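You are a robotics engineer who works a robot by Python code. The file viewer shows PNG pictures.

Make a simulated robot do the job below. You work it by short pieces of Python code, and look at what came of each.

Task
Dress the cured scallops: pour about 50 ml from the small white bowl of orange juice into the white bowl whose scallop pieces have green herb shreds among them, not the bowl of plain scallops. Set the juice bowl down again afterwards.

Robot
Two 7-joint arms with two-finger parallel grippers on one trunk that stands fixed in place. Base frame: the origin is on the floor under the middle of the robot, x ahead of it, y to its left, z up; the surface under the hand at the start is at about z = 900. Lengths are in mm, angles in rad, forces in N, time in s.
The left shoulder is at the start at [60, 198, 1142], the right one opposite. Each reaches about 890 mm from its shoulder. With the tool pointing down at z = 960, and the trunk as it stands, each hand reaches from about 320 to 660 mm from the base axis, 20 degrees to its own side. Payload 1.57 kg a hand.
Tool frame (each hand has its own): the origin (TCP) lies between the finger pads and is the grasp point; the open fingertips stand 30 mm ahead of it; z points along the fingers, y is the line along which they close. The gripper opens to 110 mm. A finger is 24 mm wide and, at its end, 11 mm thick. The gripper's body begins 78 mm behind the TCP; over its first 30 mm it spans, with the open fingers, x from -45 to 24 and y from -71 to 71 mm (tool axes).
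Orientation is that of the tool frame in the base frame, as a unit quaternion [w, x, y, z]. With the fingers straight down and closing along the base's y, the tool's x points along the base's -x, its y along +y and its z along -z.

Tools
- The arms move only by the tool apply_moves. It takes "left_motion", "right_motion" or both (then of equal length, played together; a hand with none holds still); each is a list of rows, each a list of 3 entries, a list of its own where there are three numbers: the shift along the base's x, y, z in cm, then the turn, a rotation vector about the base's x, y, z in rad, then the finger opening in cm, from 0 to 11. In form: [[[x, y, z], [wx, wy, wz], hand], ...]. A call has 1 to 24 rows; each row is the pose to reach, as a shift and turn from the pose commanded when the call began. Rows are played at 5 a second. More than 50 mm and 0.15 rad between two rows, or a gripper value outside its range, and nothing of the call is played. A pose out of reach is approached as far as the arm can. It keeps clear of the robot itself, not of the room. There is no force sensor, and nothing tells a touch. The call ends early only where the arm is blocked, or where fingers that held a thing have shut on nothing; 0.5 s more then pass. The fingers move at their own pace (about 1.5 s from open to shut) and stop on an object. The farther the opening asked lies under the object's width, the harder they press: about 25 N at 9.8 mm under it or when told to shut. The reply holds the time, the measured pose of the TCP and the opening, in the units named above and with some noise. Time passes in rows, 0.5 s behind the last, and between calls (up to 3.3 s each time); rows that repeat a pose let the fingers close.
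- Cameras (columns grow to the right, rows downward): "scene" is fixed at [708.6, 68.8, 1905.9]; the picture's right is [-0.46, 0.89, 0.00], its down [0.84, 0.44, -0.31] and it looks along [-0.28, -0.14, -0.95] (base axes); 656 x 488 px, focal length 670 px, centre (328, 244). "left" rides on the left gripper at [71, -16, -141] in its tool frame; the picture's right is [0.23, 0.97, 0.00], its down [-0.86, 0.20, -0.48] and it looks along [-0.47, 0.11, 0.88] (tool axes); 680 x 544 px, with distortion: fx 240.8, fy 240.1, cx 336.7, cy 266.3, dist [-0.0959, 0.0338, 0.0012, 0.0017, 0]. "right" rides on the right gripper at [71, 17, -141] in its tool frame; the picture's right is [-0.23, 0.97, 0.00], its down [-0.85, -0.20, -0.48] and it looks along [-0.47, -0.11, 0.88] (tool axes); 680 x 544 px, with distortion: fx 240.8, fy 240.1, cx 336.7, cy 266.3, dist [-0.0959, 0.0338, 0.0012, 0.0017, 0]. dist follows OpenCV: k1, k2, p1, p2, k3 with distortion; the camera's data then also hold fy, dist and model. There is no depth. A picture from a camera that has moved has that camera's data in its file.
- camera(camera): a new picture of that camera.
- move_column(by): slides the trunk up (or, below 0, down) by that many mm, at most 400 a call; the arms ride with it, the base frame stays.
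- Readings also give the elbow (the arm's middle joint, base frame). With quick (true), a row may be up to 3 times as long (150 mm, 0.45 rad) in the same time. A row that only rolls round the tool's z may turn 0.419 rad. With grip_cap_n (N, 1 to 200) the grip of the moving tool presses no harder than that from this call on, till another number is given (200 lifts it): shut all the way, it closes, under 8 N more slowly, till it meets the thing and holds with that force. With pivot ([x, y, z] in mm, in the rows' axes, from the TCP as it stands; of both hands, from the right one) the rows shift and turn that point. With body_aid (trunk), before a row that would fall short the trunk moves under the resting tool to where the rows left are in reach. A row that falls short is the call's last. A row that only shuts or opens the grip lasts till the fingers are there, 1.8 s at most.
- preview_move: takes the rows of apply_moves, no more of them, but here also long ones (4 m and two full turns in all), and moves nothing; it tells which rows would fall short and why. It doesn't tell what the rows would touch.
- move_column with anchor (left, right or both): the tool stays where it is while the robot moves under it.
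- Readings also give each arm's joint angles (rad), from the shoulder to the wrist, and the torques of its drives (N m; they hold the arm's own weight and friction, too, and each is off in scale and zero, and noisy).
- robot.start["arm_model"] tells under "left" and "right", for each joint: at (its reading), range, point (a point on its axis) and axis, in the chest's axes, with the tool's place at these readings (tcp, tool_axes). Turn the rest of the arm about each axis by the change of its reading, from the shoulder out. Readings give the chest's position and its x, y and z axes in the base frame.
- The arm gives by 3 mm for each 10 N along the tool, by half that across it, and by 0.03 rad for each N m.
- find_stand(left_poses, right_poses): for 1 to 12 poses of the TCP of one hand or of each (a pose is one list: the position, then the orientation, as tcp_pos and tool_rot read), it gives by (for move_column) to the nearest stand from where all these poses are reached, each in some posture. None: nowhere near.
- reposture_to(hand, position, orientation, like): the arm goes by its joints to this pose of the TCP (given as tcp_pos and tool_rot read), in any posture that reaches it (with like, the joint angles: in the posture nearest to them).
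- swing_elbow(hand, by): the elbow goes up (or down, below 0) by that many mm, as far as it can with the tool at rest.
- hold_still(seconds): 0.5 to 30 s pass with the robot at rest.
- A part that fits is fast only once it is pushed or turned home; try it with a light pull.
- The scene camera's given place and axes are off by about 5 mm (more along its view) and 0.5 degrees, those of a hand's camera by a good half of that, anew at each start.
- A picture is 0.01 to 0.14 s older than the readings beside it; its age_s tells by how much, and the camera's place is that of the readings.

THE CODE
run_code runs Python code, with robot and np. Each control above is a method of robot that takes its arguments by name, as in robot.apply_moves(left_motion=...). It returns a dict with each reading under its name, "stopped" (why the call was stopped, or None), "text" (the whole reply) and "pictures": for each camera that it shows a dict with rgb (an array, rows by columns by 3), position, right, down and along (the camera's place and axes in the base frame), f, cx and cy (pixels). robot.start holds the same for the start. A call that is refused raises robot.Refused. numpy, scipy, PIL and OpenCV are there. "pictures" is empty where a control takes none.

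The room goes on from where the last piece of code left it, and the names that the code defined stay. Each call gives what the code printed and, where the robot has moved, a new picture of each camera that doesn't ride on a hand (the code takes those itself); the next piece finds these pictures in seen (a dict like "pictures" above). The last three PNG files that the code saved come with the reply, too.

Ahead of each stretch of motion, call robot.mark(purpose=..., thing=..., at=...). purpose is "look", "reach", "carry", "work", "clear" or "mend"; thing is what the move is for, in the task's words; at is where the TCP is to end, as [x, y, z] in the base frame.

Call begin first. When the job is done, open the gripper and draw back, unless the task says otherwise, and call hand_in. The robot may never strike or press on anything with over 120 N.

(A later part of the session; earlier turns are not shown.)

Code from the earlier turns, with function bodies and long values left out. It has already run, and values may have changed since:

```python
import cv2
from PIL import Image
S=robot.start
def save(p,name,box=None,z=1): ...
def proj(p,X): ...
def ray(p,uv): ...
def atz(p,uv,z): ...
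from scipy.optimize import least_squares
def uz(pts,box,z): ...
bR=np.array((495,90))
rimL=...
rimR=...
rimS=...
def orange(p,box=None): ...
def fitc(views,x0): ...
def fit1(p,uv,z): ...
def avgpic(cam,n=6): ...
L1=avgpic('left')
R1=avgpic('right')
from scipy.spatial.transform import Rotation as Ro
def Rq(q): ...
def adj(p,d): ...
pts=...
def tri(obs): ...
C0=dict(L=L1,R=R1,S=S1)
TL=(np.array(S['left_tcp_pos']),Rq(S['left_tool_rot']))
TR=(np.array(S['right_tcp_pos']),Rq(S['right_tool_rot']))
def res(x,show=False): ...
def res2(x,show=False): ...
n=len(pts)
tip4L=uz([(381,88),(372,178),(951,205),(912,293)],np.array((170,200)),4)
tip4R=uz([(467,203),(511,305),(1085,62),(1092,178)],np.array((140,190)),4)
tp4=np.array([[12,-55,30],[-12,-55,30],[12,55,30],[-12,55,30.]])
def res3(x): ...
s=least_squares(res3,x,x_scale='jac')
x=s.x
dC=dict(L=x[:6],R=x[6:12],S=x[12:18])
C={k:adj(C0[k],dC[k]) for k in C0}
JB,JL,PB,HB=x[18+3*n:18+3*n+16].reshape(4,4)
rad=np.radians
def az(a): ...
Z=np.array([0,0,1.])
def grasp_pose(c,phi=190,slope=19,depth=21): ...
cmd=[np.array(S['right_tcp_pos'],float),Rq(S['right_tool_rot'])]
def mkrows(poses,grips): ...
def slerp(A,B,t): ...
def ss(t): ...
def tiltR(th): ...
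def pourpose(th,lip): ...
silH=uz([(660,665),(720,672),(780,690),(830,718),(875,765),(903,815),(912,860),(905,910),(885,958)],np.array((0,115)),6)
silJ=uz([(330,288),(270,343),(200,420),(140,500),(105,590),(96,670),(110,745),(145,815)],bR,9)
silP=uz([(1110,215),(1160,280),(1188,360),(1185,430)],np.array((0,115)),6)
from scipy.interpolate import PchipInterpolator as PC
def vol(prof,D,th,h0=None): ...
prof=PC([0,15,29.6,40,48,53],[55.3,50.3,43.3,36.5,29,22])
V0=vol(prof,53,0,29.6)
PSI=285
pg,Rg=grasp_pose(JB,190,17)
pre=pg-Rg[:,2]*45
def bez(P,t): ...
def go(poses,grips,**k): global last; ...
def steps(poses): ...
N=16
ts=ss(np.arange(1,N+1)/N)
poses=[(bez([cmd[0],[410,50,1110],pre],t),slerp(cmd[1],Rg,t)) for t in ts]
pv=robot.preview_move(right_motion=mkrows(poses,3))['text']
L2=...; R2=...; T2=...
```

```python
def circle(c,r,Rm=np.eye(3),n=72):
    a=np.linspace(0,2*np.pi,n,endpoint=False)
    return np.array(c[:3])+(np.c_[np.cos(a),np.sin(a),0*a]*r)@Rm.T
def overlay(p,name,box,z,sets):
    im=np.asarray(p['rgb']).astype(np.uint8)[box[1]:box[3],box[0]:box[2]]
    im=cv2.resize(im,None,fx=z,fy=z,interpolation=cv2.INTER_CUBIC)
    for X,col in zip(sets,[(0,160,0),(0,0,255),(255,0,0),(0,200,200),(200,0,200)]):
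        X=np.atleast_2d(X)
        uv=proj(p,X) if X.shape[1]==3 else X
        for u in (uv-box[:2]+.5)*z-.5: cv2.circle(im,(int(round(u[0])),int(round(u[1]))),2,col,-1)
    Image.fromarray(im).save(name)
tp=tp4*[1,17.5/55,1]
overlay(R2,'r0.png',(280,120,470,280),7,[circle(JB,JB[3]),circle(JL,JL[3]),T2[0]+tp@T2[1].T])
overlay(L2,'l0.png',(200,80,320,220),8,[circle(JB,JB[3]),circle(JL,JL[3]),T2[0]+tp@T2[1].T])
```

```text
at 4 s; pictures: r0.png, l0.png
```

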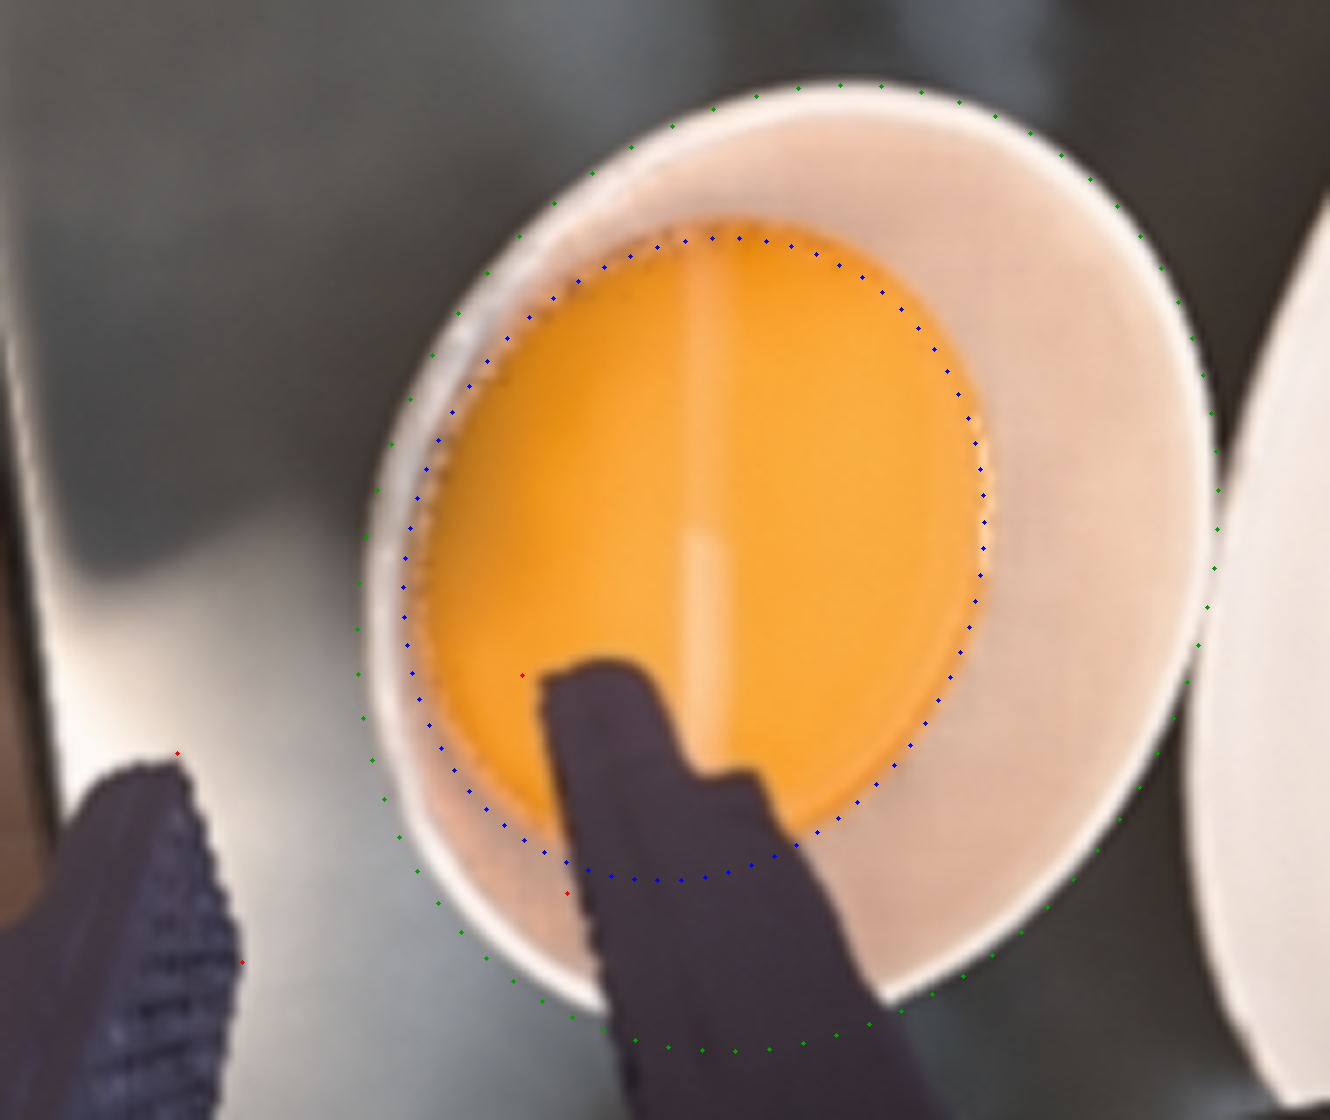

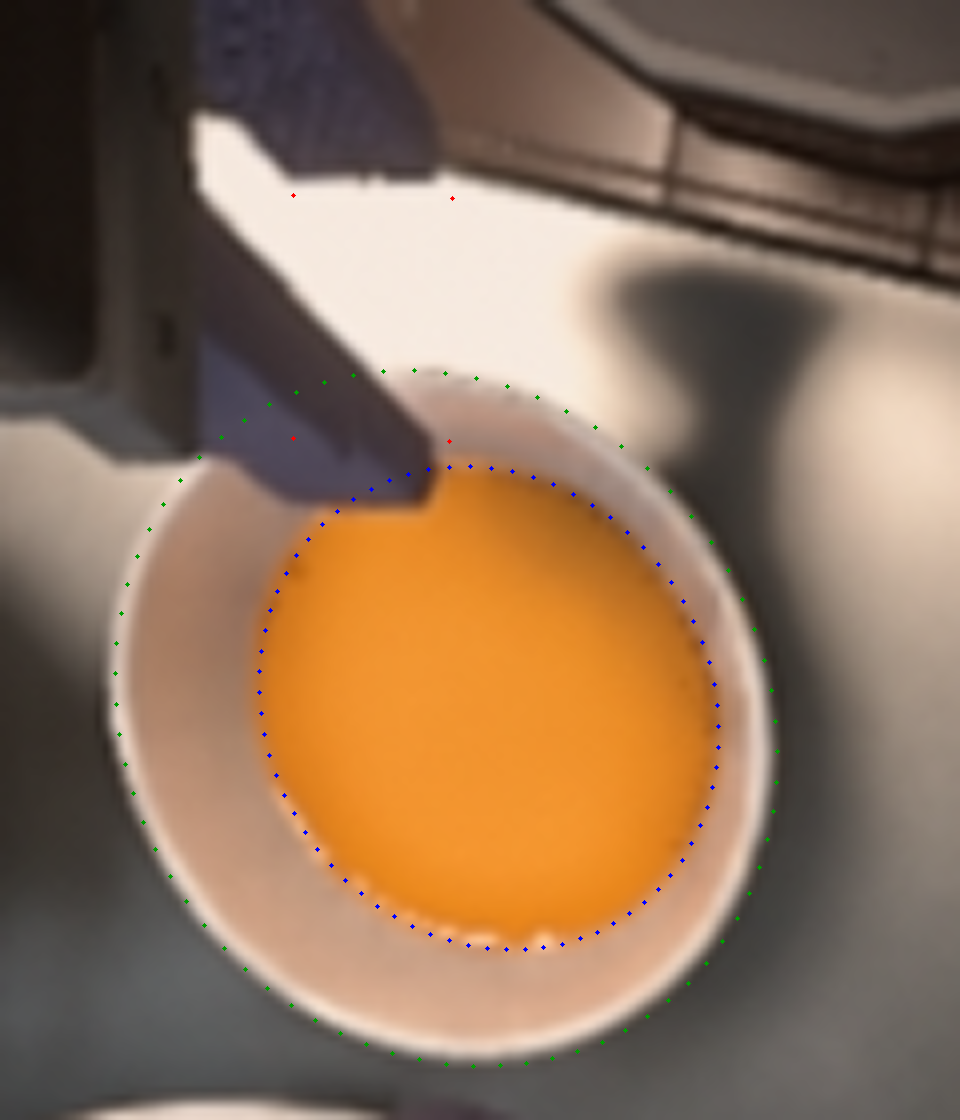

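```python
JB[:3]=[481.6,84.6,958.0]
pg,Rg=grasp_pose(JB,190,17,21.5);pg=pg+[0.8,-0.5,0]
ts=ss(np.arange(1,6)/5)
poses=[(cmd[0]+(pg-cmd[0])*t,Rg) for t in ts]+[(pg,Rg)]
robot.mark(purpose='reach',thing='small white bowl of orange juice',at=pg.round(1).tolist())
go(poses,list(3.5-1.5*ts)+[0])
def snap(n=3):
    return dict(R=adj(avgpic('right',n),dC['R']),L=adj(avgpic('left',n),dC['L']),S=adj(avgpic('scene',n),dC['S']),T=(np.array(last['right_tcp_pos']),Rq(last['right_tool_rot'])),cmd=(cmd[0].copy(),cmd[1].copy()),rd=last)
G=snap()
overlay(G['R'],'r0.png',(290,120,510,310),6,[circle(JB,57.6),circle(JL,JL[3])])
overlay(G['L'],'l0.png',(200,80,320,220),8,[circle(JB,57.6),circle(JL,JL[3])])
```

```text
stopped None t 6.5 tcp [424.5, 73.4, 969.2] err [-0.3 -0.5  3.1] [-0.01 -0.32  0.17] gap 3.6
[-1.412, 0.744, -0.784, 2.059, 0.169, 0.496, 1.974] [-2.91, -9.43, -1.78, -4.56, -0.03, 0.31, 0.16] [121.9, -63.1, 1415.7] [493.1, 203.0, 1166.8] [0.3, 0.9, 1142.4]
right [ 386.2  140.6 1109.5] [0. 0. 0.] [0. 0. 0.]
left [ 423.7  187.2 1308. ] [0. 0. 0.] [0. 0. 0.]
scene [ 708.6   68.8 1905.9] [0. 0. 0.] [0. 0. 0.]
at 7 s; pictures: scene, r0.png, l0.png
```

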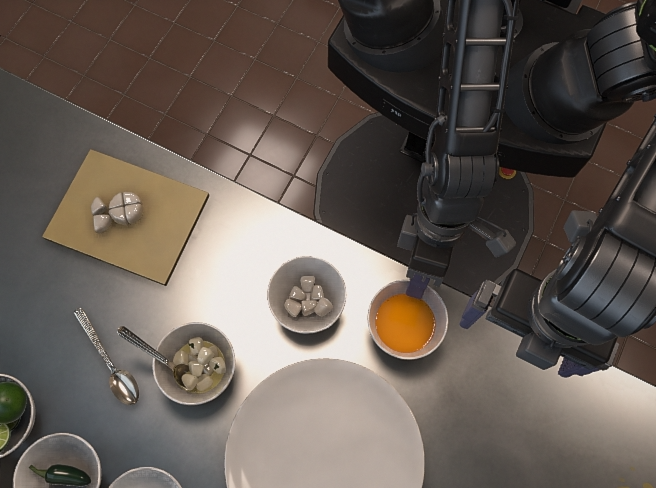

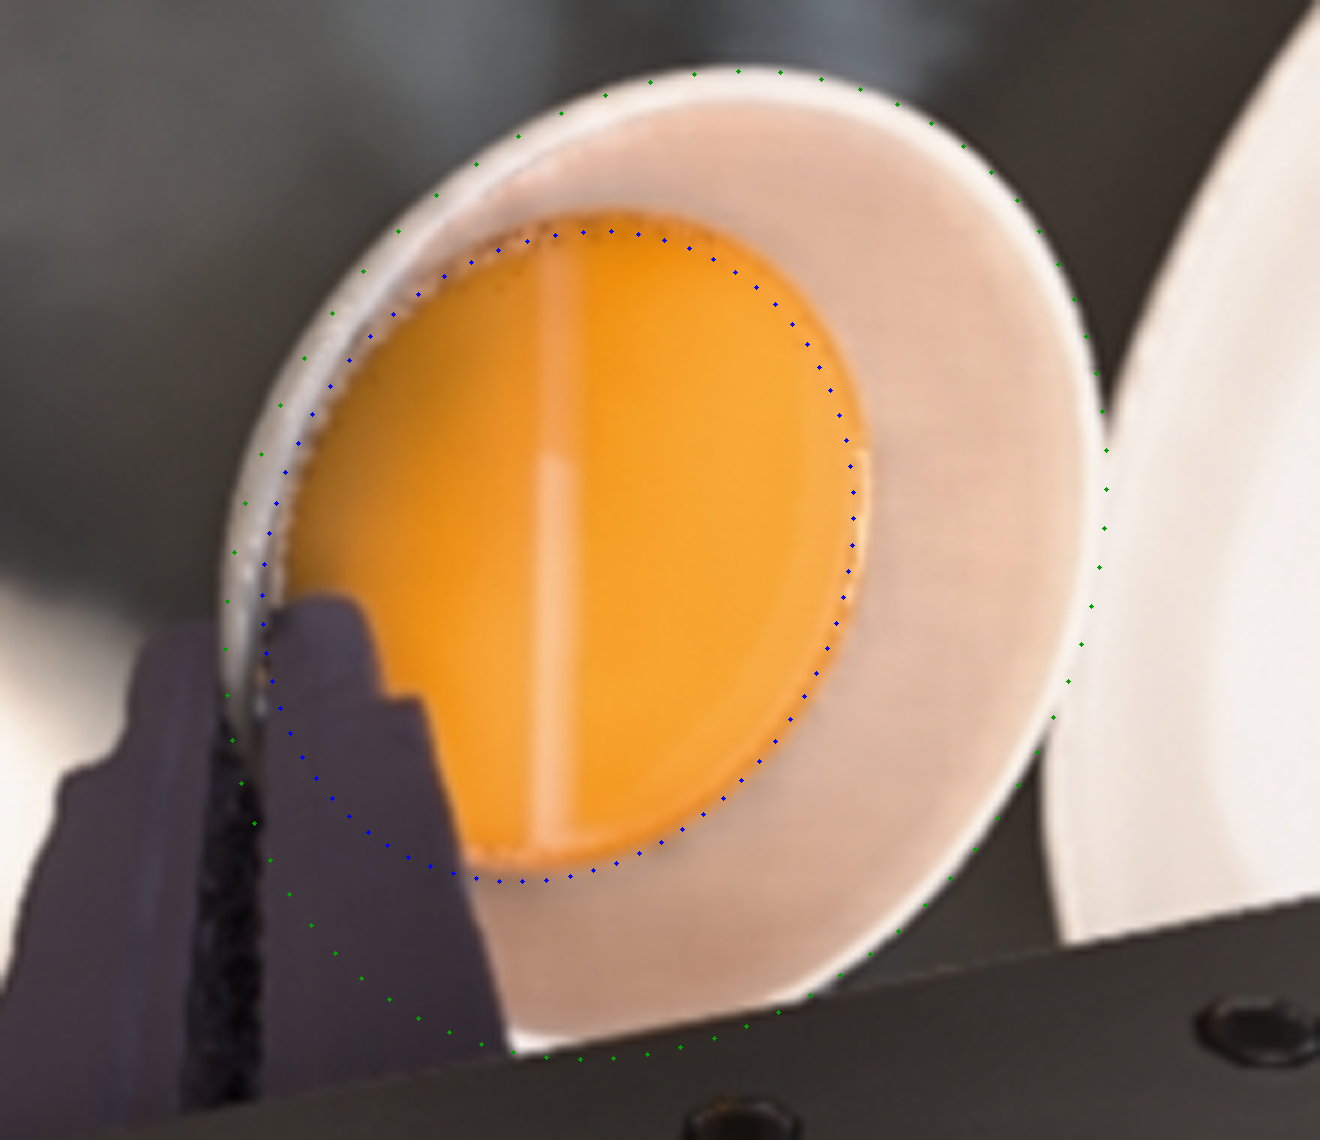

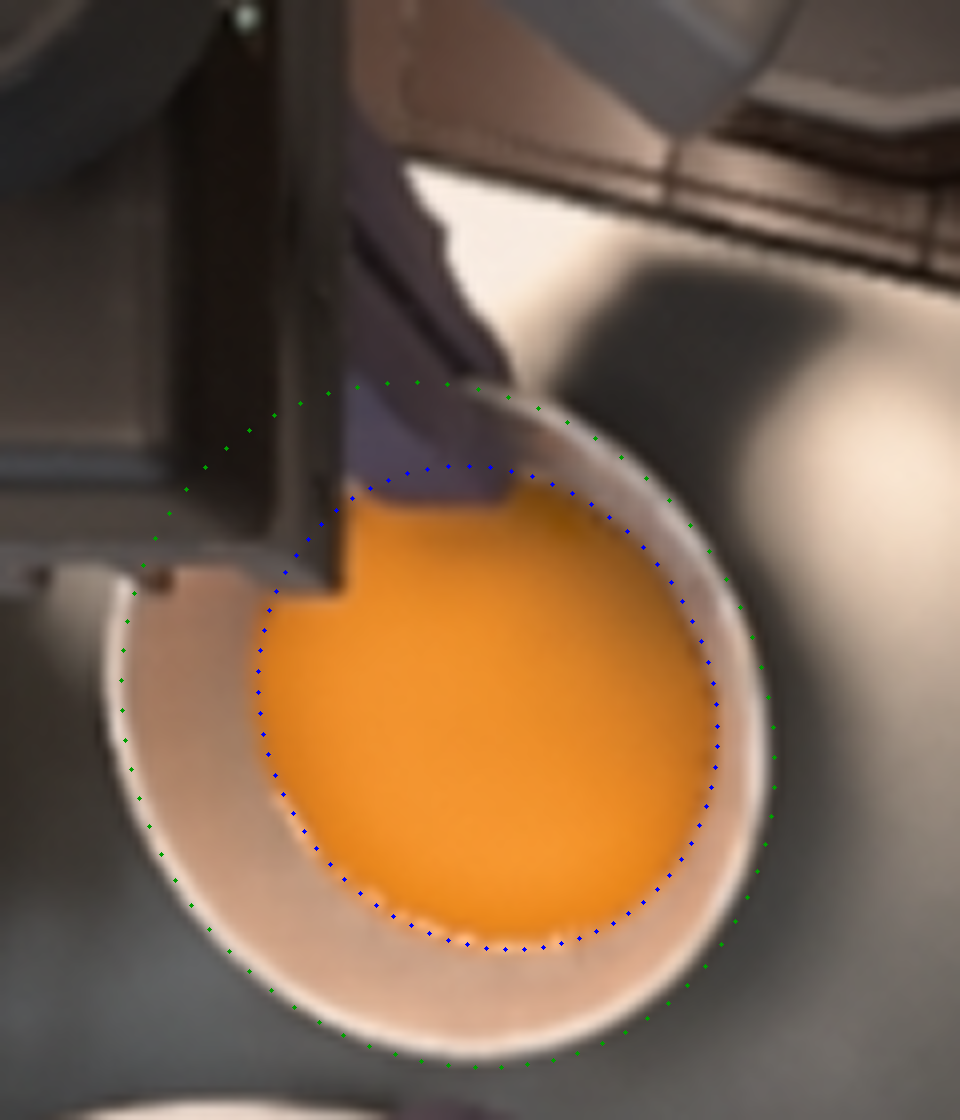

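```python
oprof=PC([0,20,30,40,50,58.5],[58,52.3,47,41,32,27])
def body(c,T): return np.vstack([circle(c-T[:,2]*d,float(oprof(d)),T,48) for d in np.linspace(0,58.5,16)]+[circle(c-T[:,2]*58.5,r,T,24) for r in (8,18)])
from scipy.spatial.distance import cdist
def clear(c,T): 
    b=body(c,T);return [cdist(b,circle(q,57,n=120)).min().round(0) for q in (PB,HB)]+[b[:,2].min().round(0)]
lip=HB[:3]+64*Z-8*az(PSI)
cend=lip-tiltR(20)@az(PSI)*57
N=22;u=np.arange(1,N+1)/N;ts=ss(u)
c0_=JB[:3].copy()
cs=[bez([c0_,c0_+90*Z,c0_+105*Z+(cend-c0_)*[.12,.12,0],c0_+90*Z+(cend-c0_)*[.7,.7,0],cend],t) for t in ts]
Ts=[tiltR(20*ss((t-.55)/.45)) for t in u]
poses=[(c+T@(pg-c0_),T@Rg) for c,T in zip(cs,Ts)]
cl=np.array([clear(c,T) for c,T in zip(cs,Ts)]);print(cl.T,steps(poses))
pv=robot.preview_move(right_motion=mkrows(poses,0))['text'];print(pv)
if 'every row' in pv and cl[:,:2].min()>15:
    robot.mark(purpose='carry',thing='small white bowl of orange juice',at=poses[-1][0].round(1).tolist())
    go(poses,0)
    A=snap()
    overlay(A['R'],'r0.png',(290,120,530,330),5,[circle(cend,57.6,Ts[-1])])
    overlay(A['L'],'l0.png',(20,150,220,310),6,[circle(cend,57.6,Ts[-1]),circle(HB,58)])
    overlay(A['S'],'s0.png',(110,270,310,440),6,[circle(cend,57.6,Ts[-1]),circle(HB,58)])
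```

```text
[[ 35.  36.  38.  40.  43.  45.  46.  46.  43.  37.  33.  33.  33.  32.  31.  33.  39.  47.  53.  59.  62.  63.]
 [193. 193. 193. 193. 193. 192. 189. 183. 174. 161. 145. 127. 107.  87.  69.  53.  39.  29.  23.  20.  20.  19.]
 [902. 908. 917. 928. 939. 951. 962. 972. 980. 985. 989. 991. 991. 990. 988. 986. 983. 981. 979. 978. 977. 977.]] (np.float64(24.551749770325383), 0.05227179257420164)
every row is in reach
stopped None t 11.5 tcp [599.8, -111.3, 1050.6] err [-1.7 -0.9  0.2] [-0.18  0.19 -0.18] gap 3.6
[-0.553, 0.579, -0.635, 1.573, 0.454, 0.916, 1.203] [-6.24, -13.78, 0.59, -8.75, 0.62, -0.42, 0.04] [234.5, -202.2, 1398.2] [493.0, 200.8, 1166.9] [2.6, -0.5, 1143.2]
right [ 576.7  -94.6 1207.5] [0.05 0.05 0.05] [0.0001 0.0001 0.    ]
left [ 424.1  187.1 1308. ] [0. 0. 0.] [0. 0. 0.]
scene [ 708.6   68.8 1905.9] [0. 0. 0.] [0. 0. 0.]
at 12 s; pictures: scene, r0.png, l0.png, s0.png
```

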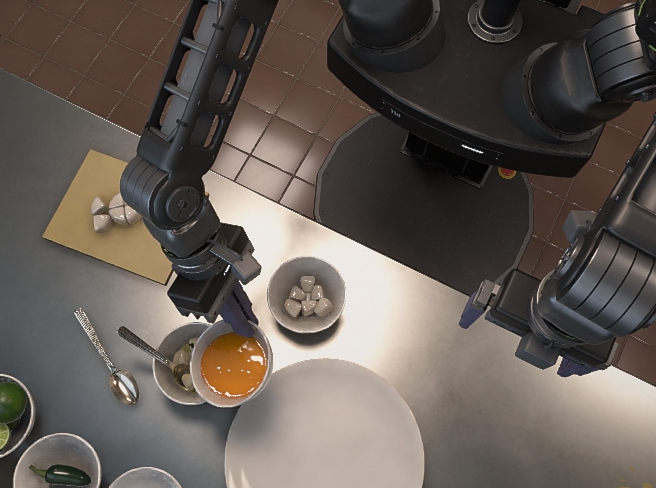

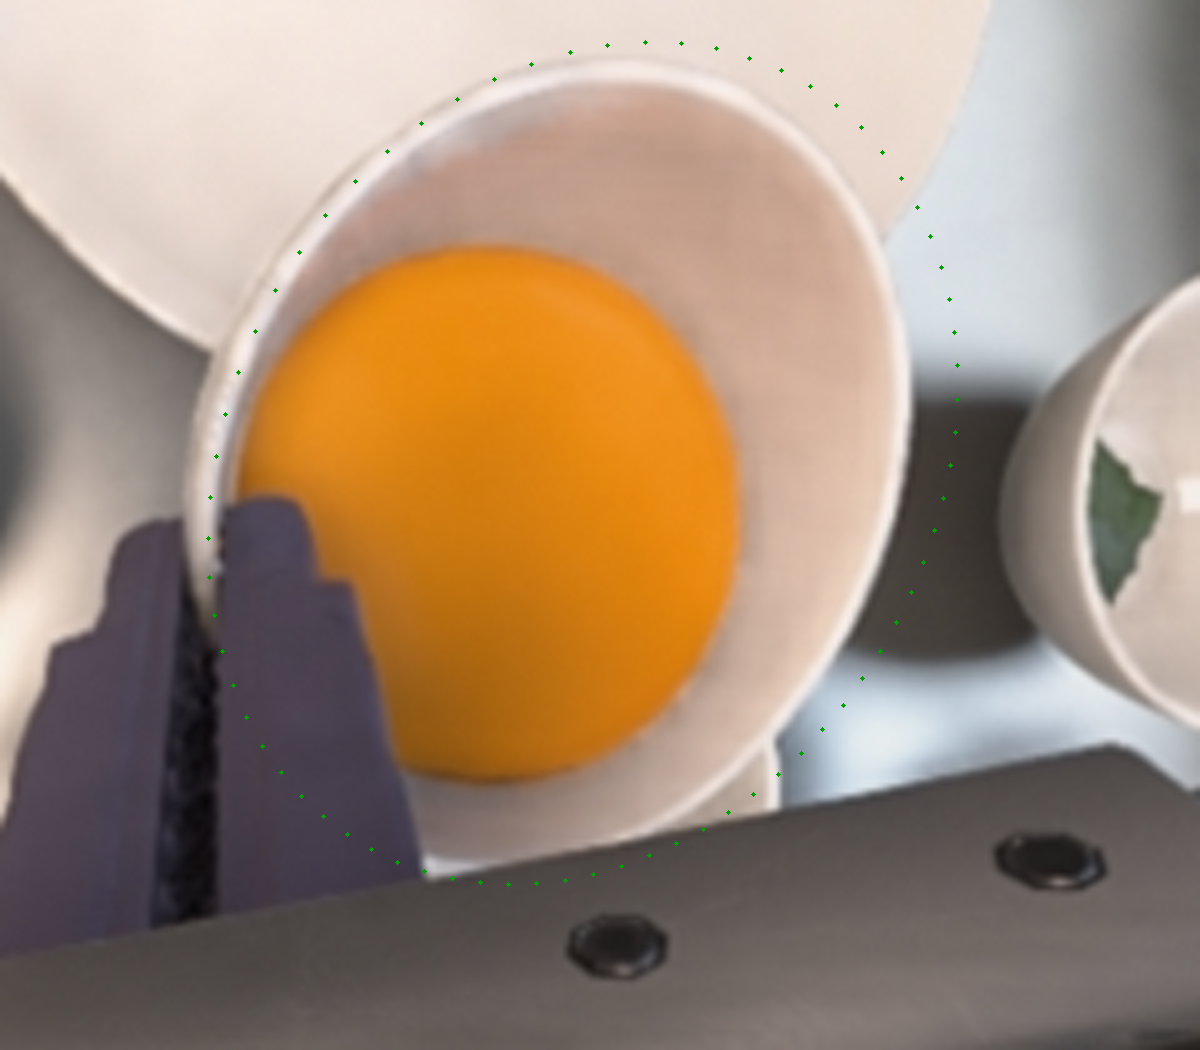

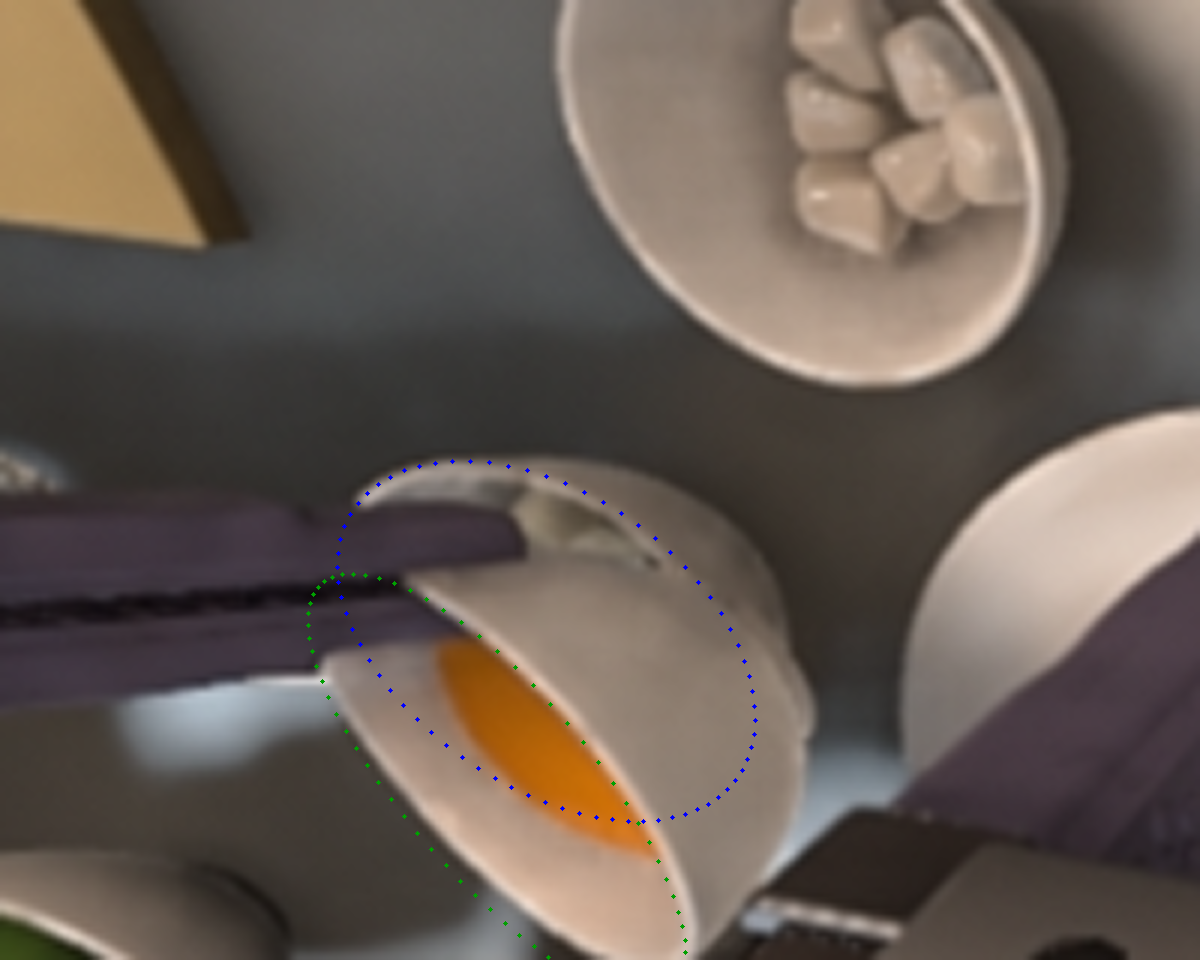

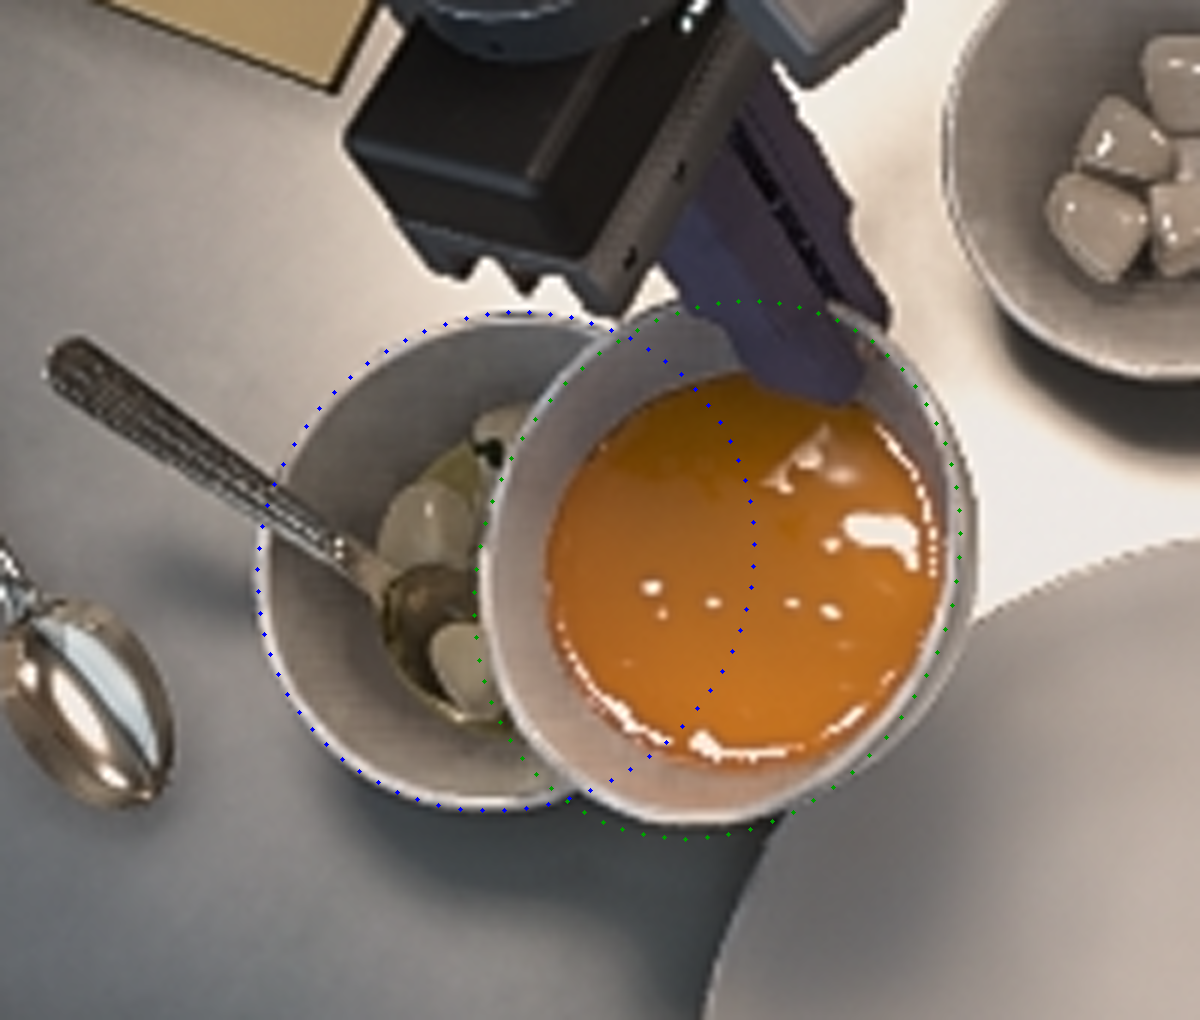

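```python
from scipy.ndimage import map_coordinates as mc, gaussian_filter1d as gf
def samp(im,uv): return mc(im,[uv[:,1],uv[:,0]],order=3,mode='nearest')
def ridge(p,seed,ctr,w=2.0):
    im=np.asarray(p['rgb'],float)[...,2];out=[];t=np.linspace(-w,w,41)
    for u in seed:
        nn=(u-ctr)/np.linalg.norm(u-ctr);v=gf(samp(im,u+t[:,None]*nn),5,mode='nearest');k=v.argmax()
        out.append(u+t[k]*nn if 1<k<39 else u)
    return np.array(out)
def jedge(p,box,n=60):
    im=np.asarray(p['rgb'],float);sat=(im[...,0]-im[...,2])
    c=orange(p,box);ctr=c.mean(0);c=c[np.linspace(0,len(c)-1,n,endpoint=False).astype(int)]
    out=[];t=np.linspace(-3,3,61)
    for u in c:
        nn=(u-ctr)/np.linalg.norm(u-ctr);P=u+t[:,None]*nn;v=samp(sat,P)
        if samp(im[...,1],P[-1:])[0]<85: continue
        h=(v[:6].mean()+v[-6:].mean())/2
        if v[:6].mean()-v[-6:].mean()<70: continue
        k=np.where(v>h)[0].max();out.append(P[k])
    return np.array(out)
bA=np.array((290,120))
A['rim']=dict(R=uz([(620,72),(720,88),(800,137),(866,235),(901,370),(893,500),(848,625),(770,735),(670,815),(560,853),(460,868),(520,90),(420,137),(330,213),(262,312),(218,420),(205,520)],bA,5),
 S=uz([(487,580),(500,480),(545,395),(610,337),(510,690),(570,770),(690,818),(790,800),(880,735),(940,630),(955,520),(925,410),(870,335)],np.array((110,270)),6),
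 L=uz([(335,690),(400,785),(480,865),(570,932),(690,930),(670,855),(610,765),(530,678),(440,603)],np.array((20,150)),6))
G['rim']=dict(R=uz([(745,84),(860,103),(960,160),(1045,280),(1090,430),(1085,600),(1035,740),(940,880),(830,975),(620,105),(500,165),(390,262),(305,385),(258,520)],bA,6))
P2=dict(R=R2,L=L2,T=T2,rim=dict(R=uz([(850,97),(980,122),(1100,208),(1180,350),(1207,510),(1180,660),(1100,810),(1000,925),(900,990),(720,122),(600,190),(490,300),(410,460),(382,620),(405,790),(480,915),(570,990)],np.array((280,120)),7)))
P1=dict(R=C['R'],L=C['L'],S=C['S'],T=TR,rim={k:v+(v.mean(0)-v)/np.linalg.norm(v.mean(0)-v,axis=1,keepdims=True)*1.2 for k,v in dict(R=rimR,L=rimL,S=rimS[[0,1,2,3,4,5,6,12,13,14]]).items()})
for D in (A,G,P2,P1):
    D['rim']={k:ridge(D[k],v,v.mean(0)) for k,v in D['rim'].items()}
P1['j']=dict(L=jedge(P1['L'],(200,110,320,230)),S=jedge(P1['S'],(350,260,470,380)),R=jedge(P1['R'],(495,90,615,210)))
q=(P1['j']['R']-bR+.5)*9;P1['j']['R']=P1['j']['R'][((q[:,0]-200)*(270-830)-(q[:,1]-830)*(430-200))<-15000]
P2['j']=dict(R=jedge(R2,(280,120,470,280)));G['j']=dict(R=jedge(G['R'],(290,120,510,310)))
A['j']=dict(R=jedge(A['R'],(290,120,510,310)),S=jedge(A['S'],(190,320,280,410)))
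overlay(A['R'],'r0.png',(290,120,530,330),5,[A['rim']['R'],A['j']['R']])
overlay(G['R'],'l0.png',(290,120,530,330),5,[G['rim']['R'],G['j']['R']])
overlay(A['S'],'s0.png',(110,270,310,440),6,[A['rim']['S'],A['j']['S']])
def plane(p,uv,c,nn):
    d=ray(p,uv);t=((c-p['position'])@nn)/(d@nn);return p['position']+d*t[:,None]
def nrm(a,b): v=np.array([a,b,np.sqrt(max(1e-6,1-a*a-b*b))]);return v
def fitpose(D,c,nn,r=56.3,cams='RLS'):
    def f(q):
        return np.concatenate([(np.linalg.norm(plane(D[k],v,q[:3],nrm(*q[3:]))-q[:3],axis=1)-r)*(1 if k=='R' else .5) for k,v in D['rim'].items() if k in cams])
    s=least_squares(f,np.r_[c,nn[:2]],x_scale=[1,1,1,.02,.02]);nn=nrm(*s.x[3:])
    print(cams,s.x[:3].round(1),'tilt %.1f az %.1f'%(np.degrees(np.arccos(nn[2])),np.degrees(np.arctan2(nn[1],nn[0]))%360),'rms %.2f'%s.fun.std())
    return s.x[:3],nn
for D in (P1,P2,G): D['pose']=fitpose(D,JB[:3],Z)
fitpose(A,cend,Ts[-1][:,2],cams='R');A['pose']=fitpose(A,cend,Ts[-1][:,2]);print(cend)
```

```text
RLS [480.2  83.6 958. ] tilt 0.9 az 320.0 rms 0.49
RLS [482.1  84.4 956.2] tilt 0.6 az 289.2 rms 0.15
RLS [482.2  84.4 957.6] tilt 1.0 az 319.6 rms 0.23
R [ 656.5  -95.9 1035. ] tilt 20.3 az 290.9 rms 0.34
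RLS [ 654.7  -96.8 1038. ] tilt 20.7 az 293.6 rms 0.85
[ 657.5089  -96.8076 1041.2366]
at 12 s; pictures: r0.png, l0.png, s0.png
```

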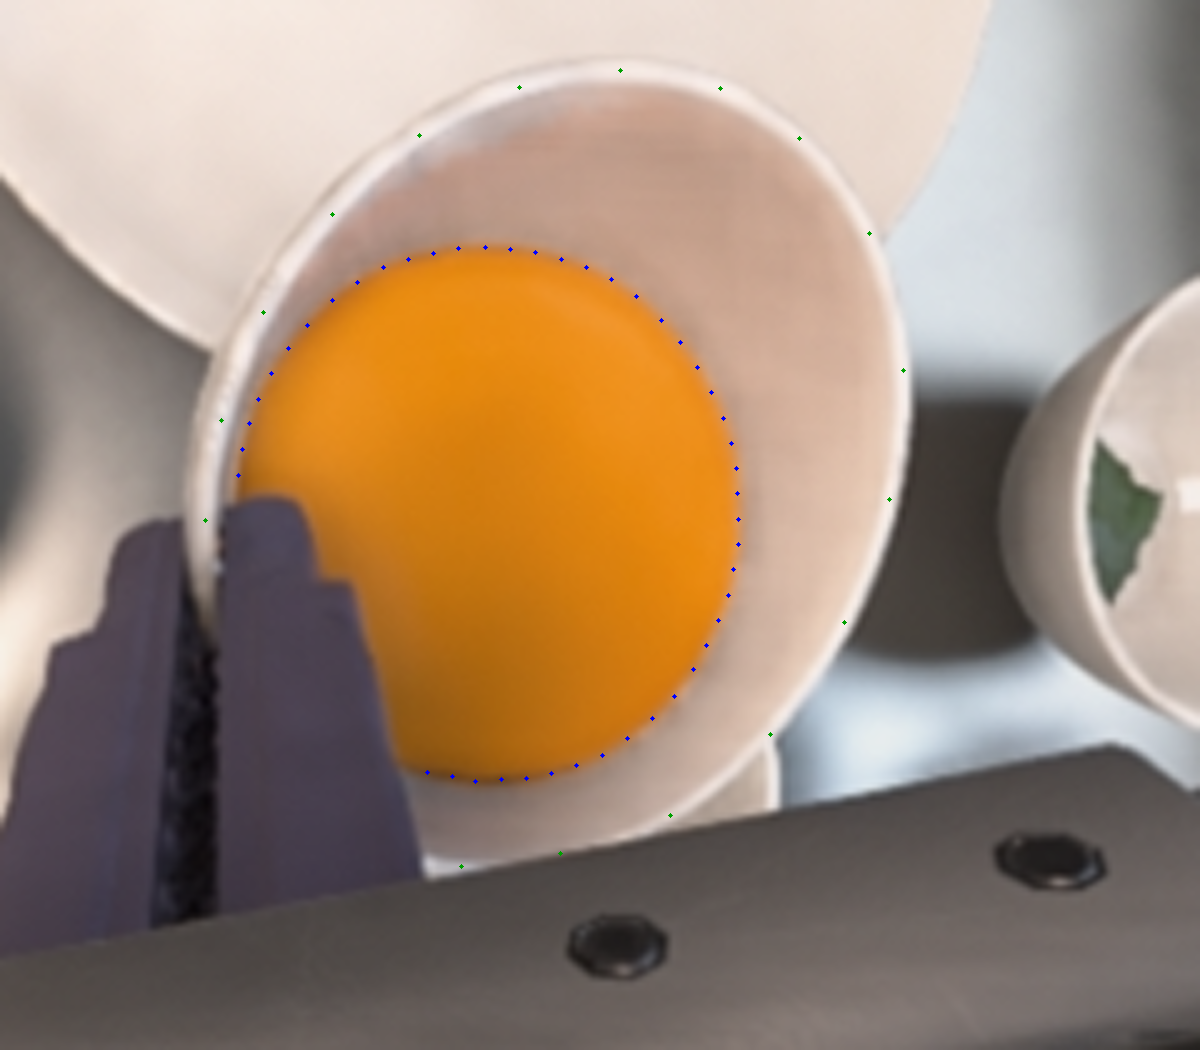

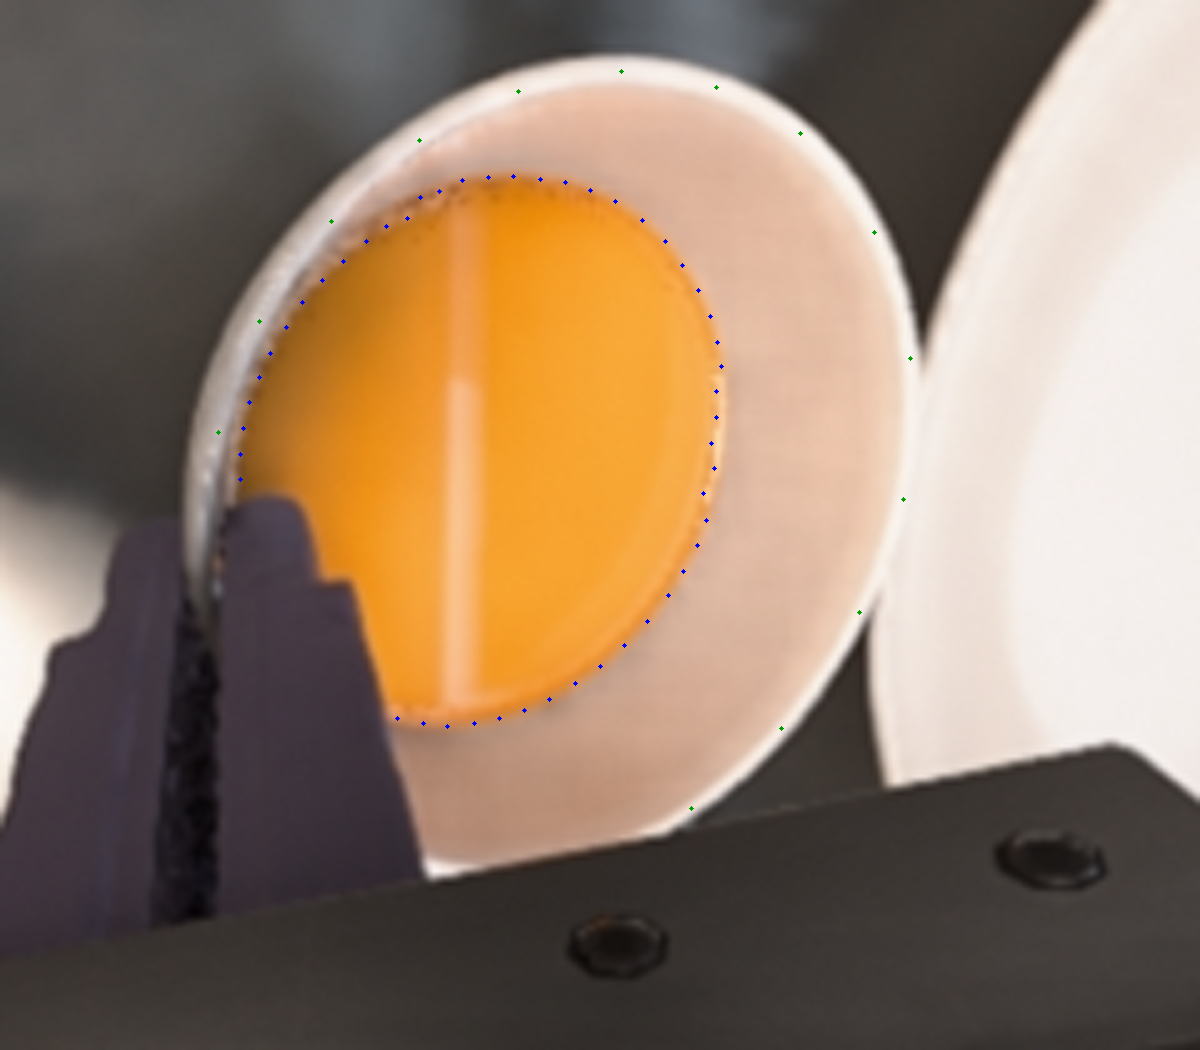

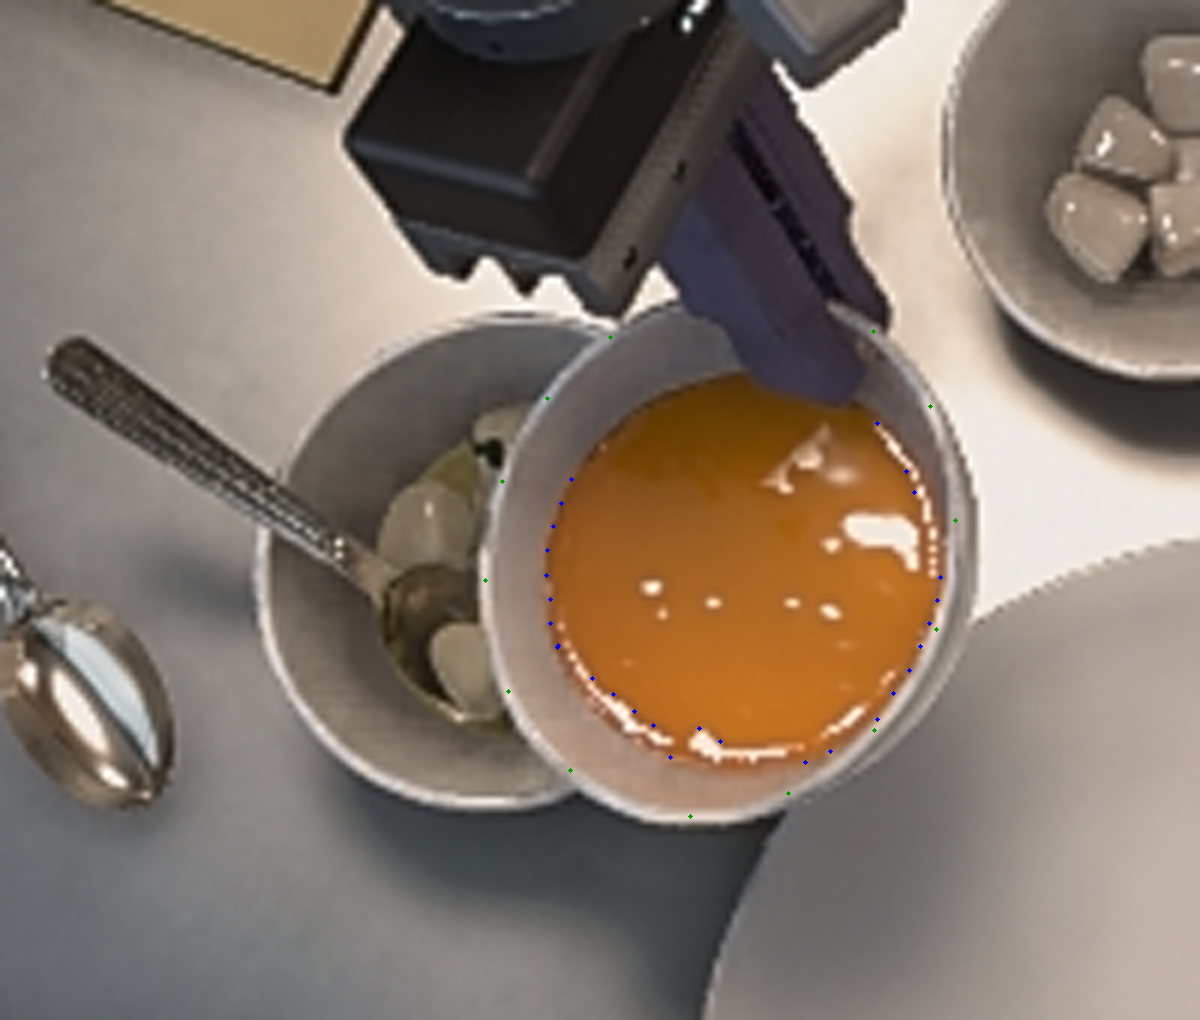

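```python
KN=np.array([0,10,20,30,38,45,51.])
def joint(Ds,same,show=True,Dd=51.):
    kn=KN.copy();kn[-1]=Dd;nk=len(kn)
    def parts(q):
        pr=PC(kn,q[:nk]);out=[];info=[]
        for i,D in enumerate(Ds):
            w=q[nk+6*i:nk+6*i+6];c=w[:3];nn=nrm(*w[3:5]);zl=c[2]-w[5]*nn[2]
            th=np.degrees(np.arccos(nn[2]));rd=[]
            for k,v in D['rim'].items():
                out.append((np.linalg.norm(plane(D[k],v,c,nn)-c,axis=1)-56.3)*(3 if k=='R' and D is not P1 else .7))
            for k,v in D['j'].items():
                P=atz(D[k],v,zl)-c;d=-P@nn;r=np.sqrt((P*P).sum(1)-d*d);rd.append(np.c_[r,d])
                e=(r-pr(np.clip(d,0,Dd)))/np.sqrt(1+pr.derivative()(np.clip(d,0,Dd))**2)
                e=np.maximum(e,d-Dd)
                out.append(e*(2 if k=='R' and D is not P1 else .4))
            if D.get('up'): out.append(w[3:5]/.005)
            info.append((c,nn,th,w[5],vol(pr,Dd,th,w[5]),rd))
        sl=np.diff(q[:nk])/np.diff(kn)
        out.append(np.r_[(q[0]-54.8)/.5,(np.diff(sl)-[-.07,-.1,-.15,-.25,-.5])/[.06,.06,.08,.15,.4]])
        out.append(np.array([info[i][4]-info[same[0]][4] for i in same[1:]])/1.5)
        return np.concatenate(out),info,pr
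    q0=np.r_[54.8,51.7,48,43.3,38,32,22,np.ravel([np.r_[D['pose'][0],D['pose'][1][:2],D.get('h',30)] for D in Ds])]
    s=least_squares(lambda q:parts(q)[0],q0,x_scale='jac',loss='soft_l1',diff_step=None)
    r,info,pr=parts(s.x)
    if show:
        print('prof',s.x[:nk].round(1),'cost',round(s.cost,1))
        for c,nn,th,h,V,_ in info: print(c.round(1),'tilt %.1f az %.0f h %.1f V %.1f head %.1f'%(th,np.degrees(np.arctan2(nn[1],nn[0]))%360,h,V,pr(0)*np.sin(rad(th))-h*nn[2]))
        print([(t,round(vol(pr,Dd,t))) for t in range(30,54,2)])
    return info,pr
def vol(prof,D,th,h0=None):
    d=(np.arange(1500)+.5)*D/1500;r=prof(d);t=np.tan(rad(th))
    if h0 is None: h0=prof(0)*t
    a=np.clip((h0-d)/max(t,.015)/np.maximum(r,1e-6),-1,1)
    return np.sum(r*r*(np.arccos(a)-a*np.sqrt(1-a*a)))*D/1500/1000
P1['up']=P2['up']=True
info,pr=joint([P1,P2,G,A],[0])
info,pr=joint([P1,P2,G,A],[0,1,2,3])
def plotprof(info,pr,Dd=51):
    im=np.full((900,900,3),255,np.uint8)
    for g in range(0,61,10):
        cv2.line(im,(g*14,0),(g*14,900),(220,220,220));cv2.line(im,(0,g*14+40),(900,g*14+40),(220,220,220))
    d=np.linspace(0,Dd,100);cv2.polylines(im,[np.c_[pr(d)*14,d*14+40].astype(np.int32)],False,(0,0,0))
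    for I,col in zip(info,[(150,150,150),(100,100,100),(0,160,0),(0,0,255),(255,0,0),(200,0,200),(0,170,170),(200,140,0)]):
        for r,d in I[5][0]: cv2.circle(im,(int(r*14),int(d*14+40)),3,col,-1)
    Image.fromarray(im).save('prof.png')
plotprof(info,pr)
```

```text
prof [54.3 49.3 46.5 42.6 37.9 31.3 23.1] cost 110.2
[480.1  83.5 958.1] tilt 0.1 az 306 h 28.6 V 90.1 head -28.6
[482.3  84.5 955.8] tilt 0.2 az 286 h 28.1 V 93.2 head -28.0
[483.4  84.7 956.1] tilt 0.4 az 41 h 27.9 V 94.3 head -27.5
[ 655.2  -96.7 1037.5] tilt 21.1 az 293 h 31.4 V 82.7 head -9.8
[(30, 93), (32, 83), (34, 73), (36, 64), (38, 55), (40, 47), (42, 40), (44, 34), (46, 29), (48, 24), (50, 19), (52, 15)]
prof [54.3 49.  46.4 42.6 37.7 31.1 22.8] cost 115.9
[480.1  83.5 957.9] tilt 0.1 az 307 h 28.4 V 90.8 head -28.3
[482.3  84.5 955.9] tilt 0.2 az 295 h 28.2 V 92.0 head -28.0
[483.3  84.7 956.4] tilt 0.7 az 21 h 28.1 V 92.6 head -27.5
[ 655.   -96.8 1037.4] tilt 21.1 az 293 h 31.1 V 83.6 head -9.5
[(30, 93), (32, 82), (34, 72), (36, 63), (38, 54), (40, 47), (42, 40), (44, 34), (46, 28), (48, 23), (50, 19), (52, 15)]
at 12 s; pictures: prof.png
```

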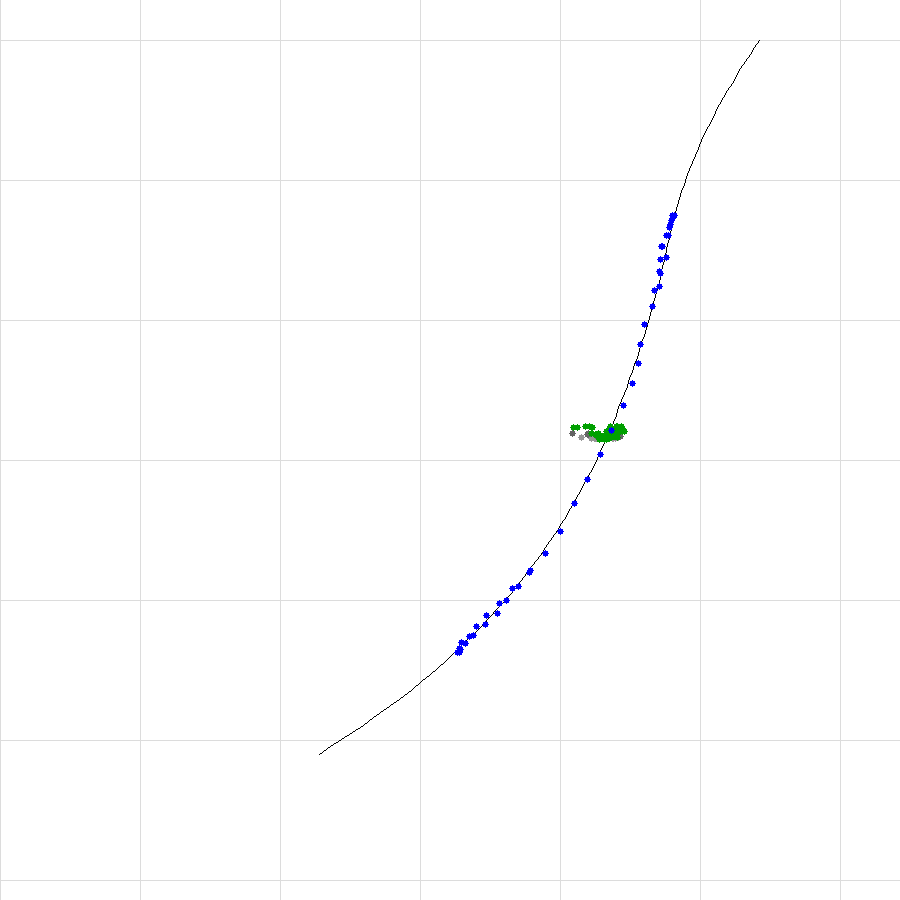

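```python
cA,nA=info[3][0],info[3][1];thA=info[3][2];PSI=np.degrees(np.arctan2(nA[1],nA[0]))%360
pA,RA=cmd[0].copy(),cmd[1].copy()
lipA=cA+tiltR(thA)@az(PSI)*57
print('lip now',lipA,lipA-HB[:3])
def bowlpose(th,lip):
    T=tiltR(th-thA);return lip+T@(pA-lipA),T@RA
def liph(th,xy,gap=13):
    T=tiltR(th)
    for h in np.arange(75,20,-.5):
        c=np.r_[xy[:2],HB[2]+h]-T@az(PSI)*57
        if cdist(body(c,T),circle(HB,56.5,n=120)).min()<gap: return h
    return 20
lipP=HB[:3]+1*az(PSI)
print([(t,liph(t,lipP)) for t in (21,26,31,36,41,46)])
hfun=np.poly1d(np.polyfit([26,31,36,41,46],[liph(t,lipP) for t in (26,31,36,41,46)],1))
thf=PC([0,1,3,6,17,19],[thA,thA+1,thA+5.5,31.5,40.3,41])
poses=[]
for i in range(1,20):
    th=float(thf(i));w=ss(i/5);poses.append(bowlpose(th,lipA*(1-w)+w*(lipP+hfun(th)*Z)))
poses+=[poses[-1]]*3
print(steps(poses));pv=robot.preview_move(right_motion=mkrows(poses+[bowlpose(50,lipP+hfun(50)*Z)],0))['text'];print(pv)
if 'every row' in pv:
    robot.mark(purpose='work',thing='pour orange juice into the bowl of scallops with herb shreds',at=poses[-1][0].round(1).tolist())
    go(poses,0)
    B1=snap(1)
    save(B1['R'],'r0.png',(290,120,530,330),5);save(B1['L'],'l0.png',(20,170,220,330),6);save(B1['S'],'s0.png',(110,270,310,440),6)
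```

```text
lip now [ 675.6975 -145.7615 1016.8776] [ 2.255  10.5108 59.1361]
[(21, np.float64(55.0)), (26, np.float64(51.5)), (31, np.float64(47.5)), (36, np.float64(42.5)), (41, np.float64(36.5)), (46, np.float64(30.5))]
(np.float64(4.893252089114479), 0.041788954060046776)
every row is in reach
stopped None t 16.9 tcp [603.5, -138.5, 1048.2] err [-2.  -2.8  1.7] [-0.17  0.04 -0.25] gap 3.6
[-0.234, 0.658, -0.504, 1.414, 0.71, 1.196, 1.033] [-6.5, -16.09, 1.61, -8.37, 1.17, 0.37, 0.02] [269.4, -245.9, 1367.0] [492.9, 200.5, 1166.9] [2.6, -0.8, 1143.2]
right [ 601.  -171.8 1203.1] [0. 0. 0.] [0. 0. 0.]
left [ 424.1  186.8 1308. ] [0. 0. 0.] [0. 0. 0.]
scene [ 708.6   68.8 1905.9] [0. 0. 0.] [0. 0. 0.]
at 18 s; pictures: scene, r0.png, l0.png, s0.png
```

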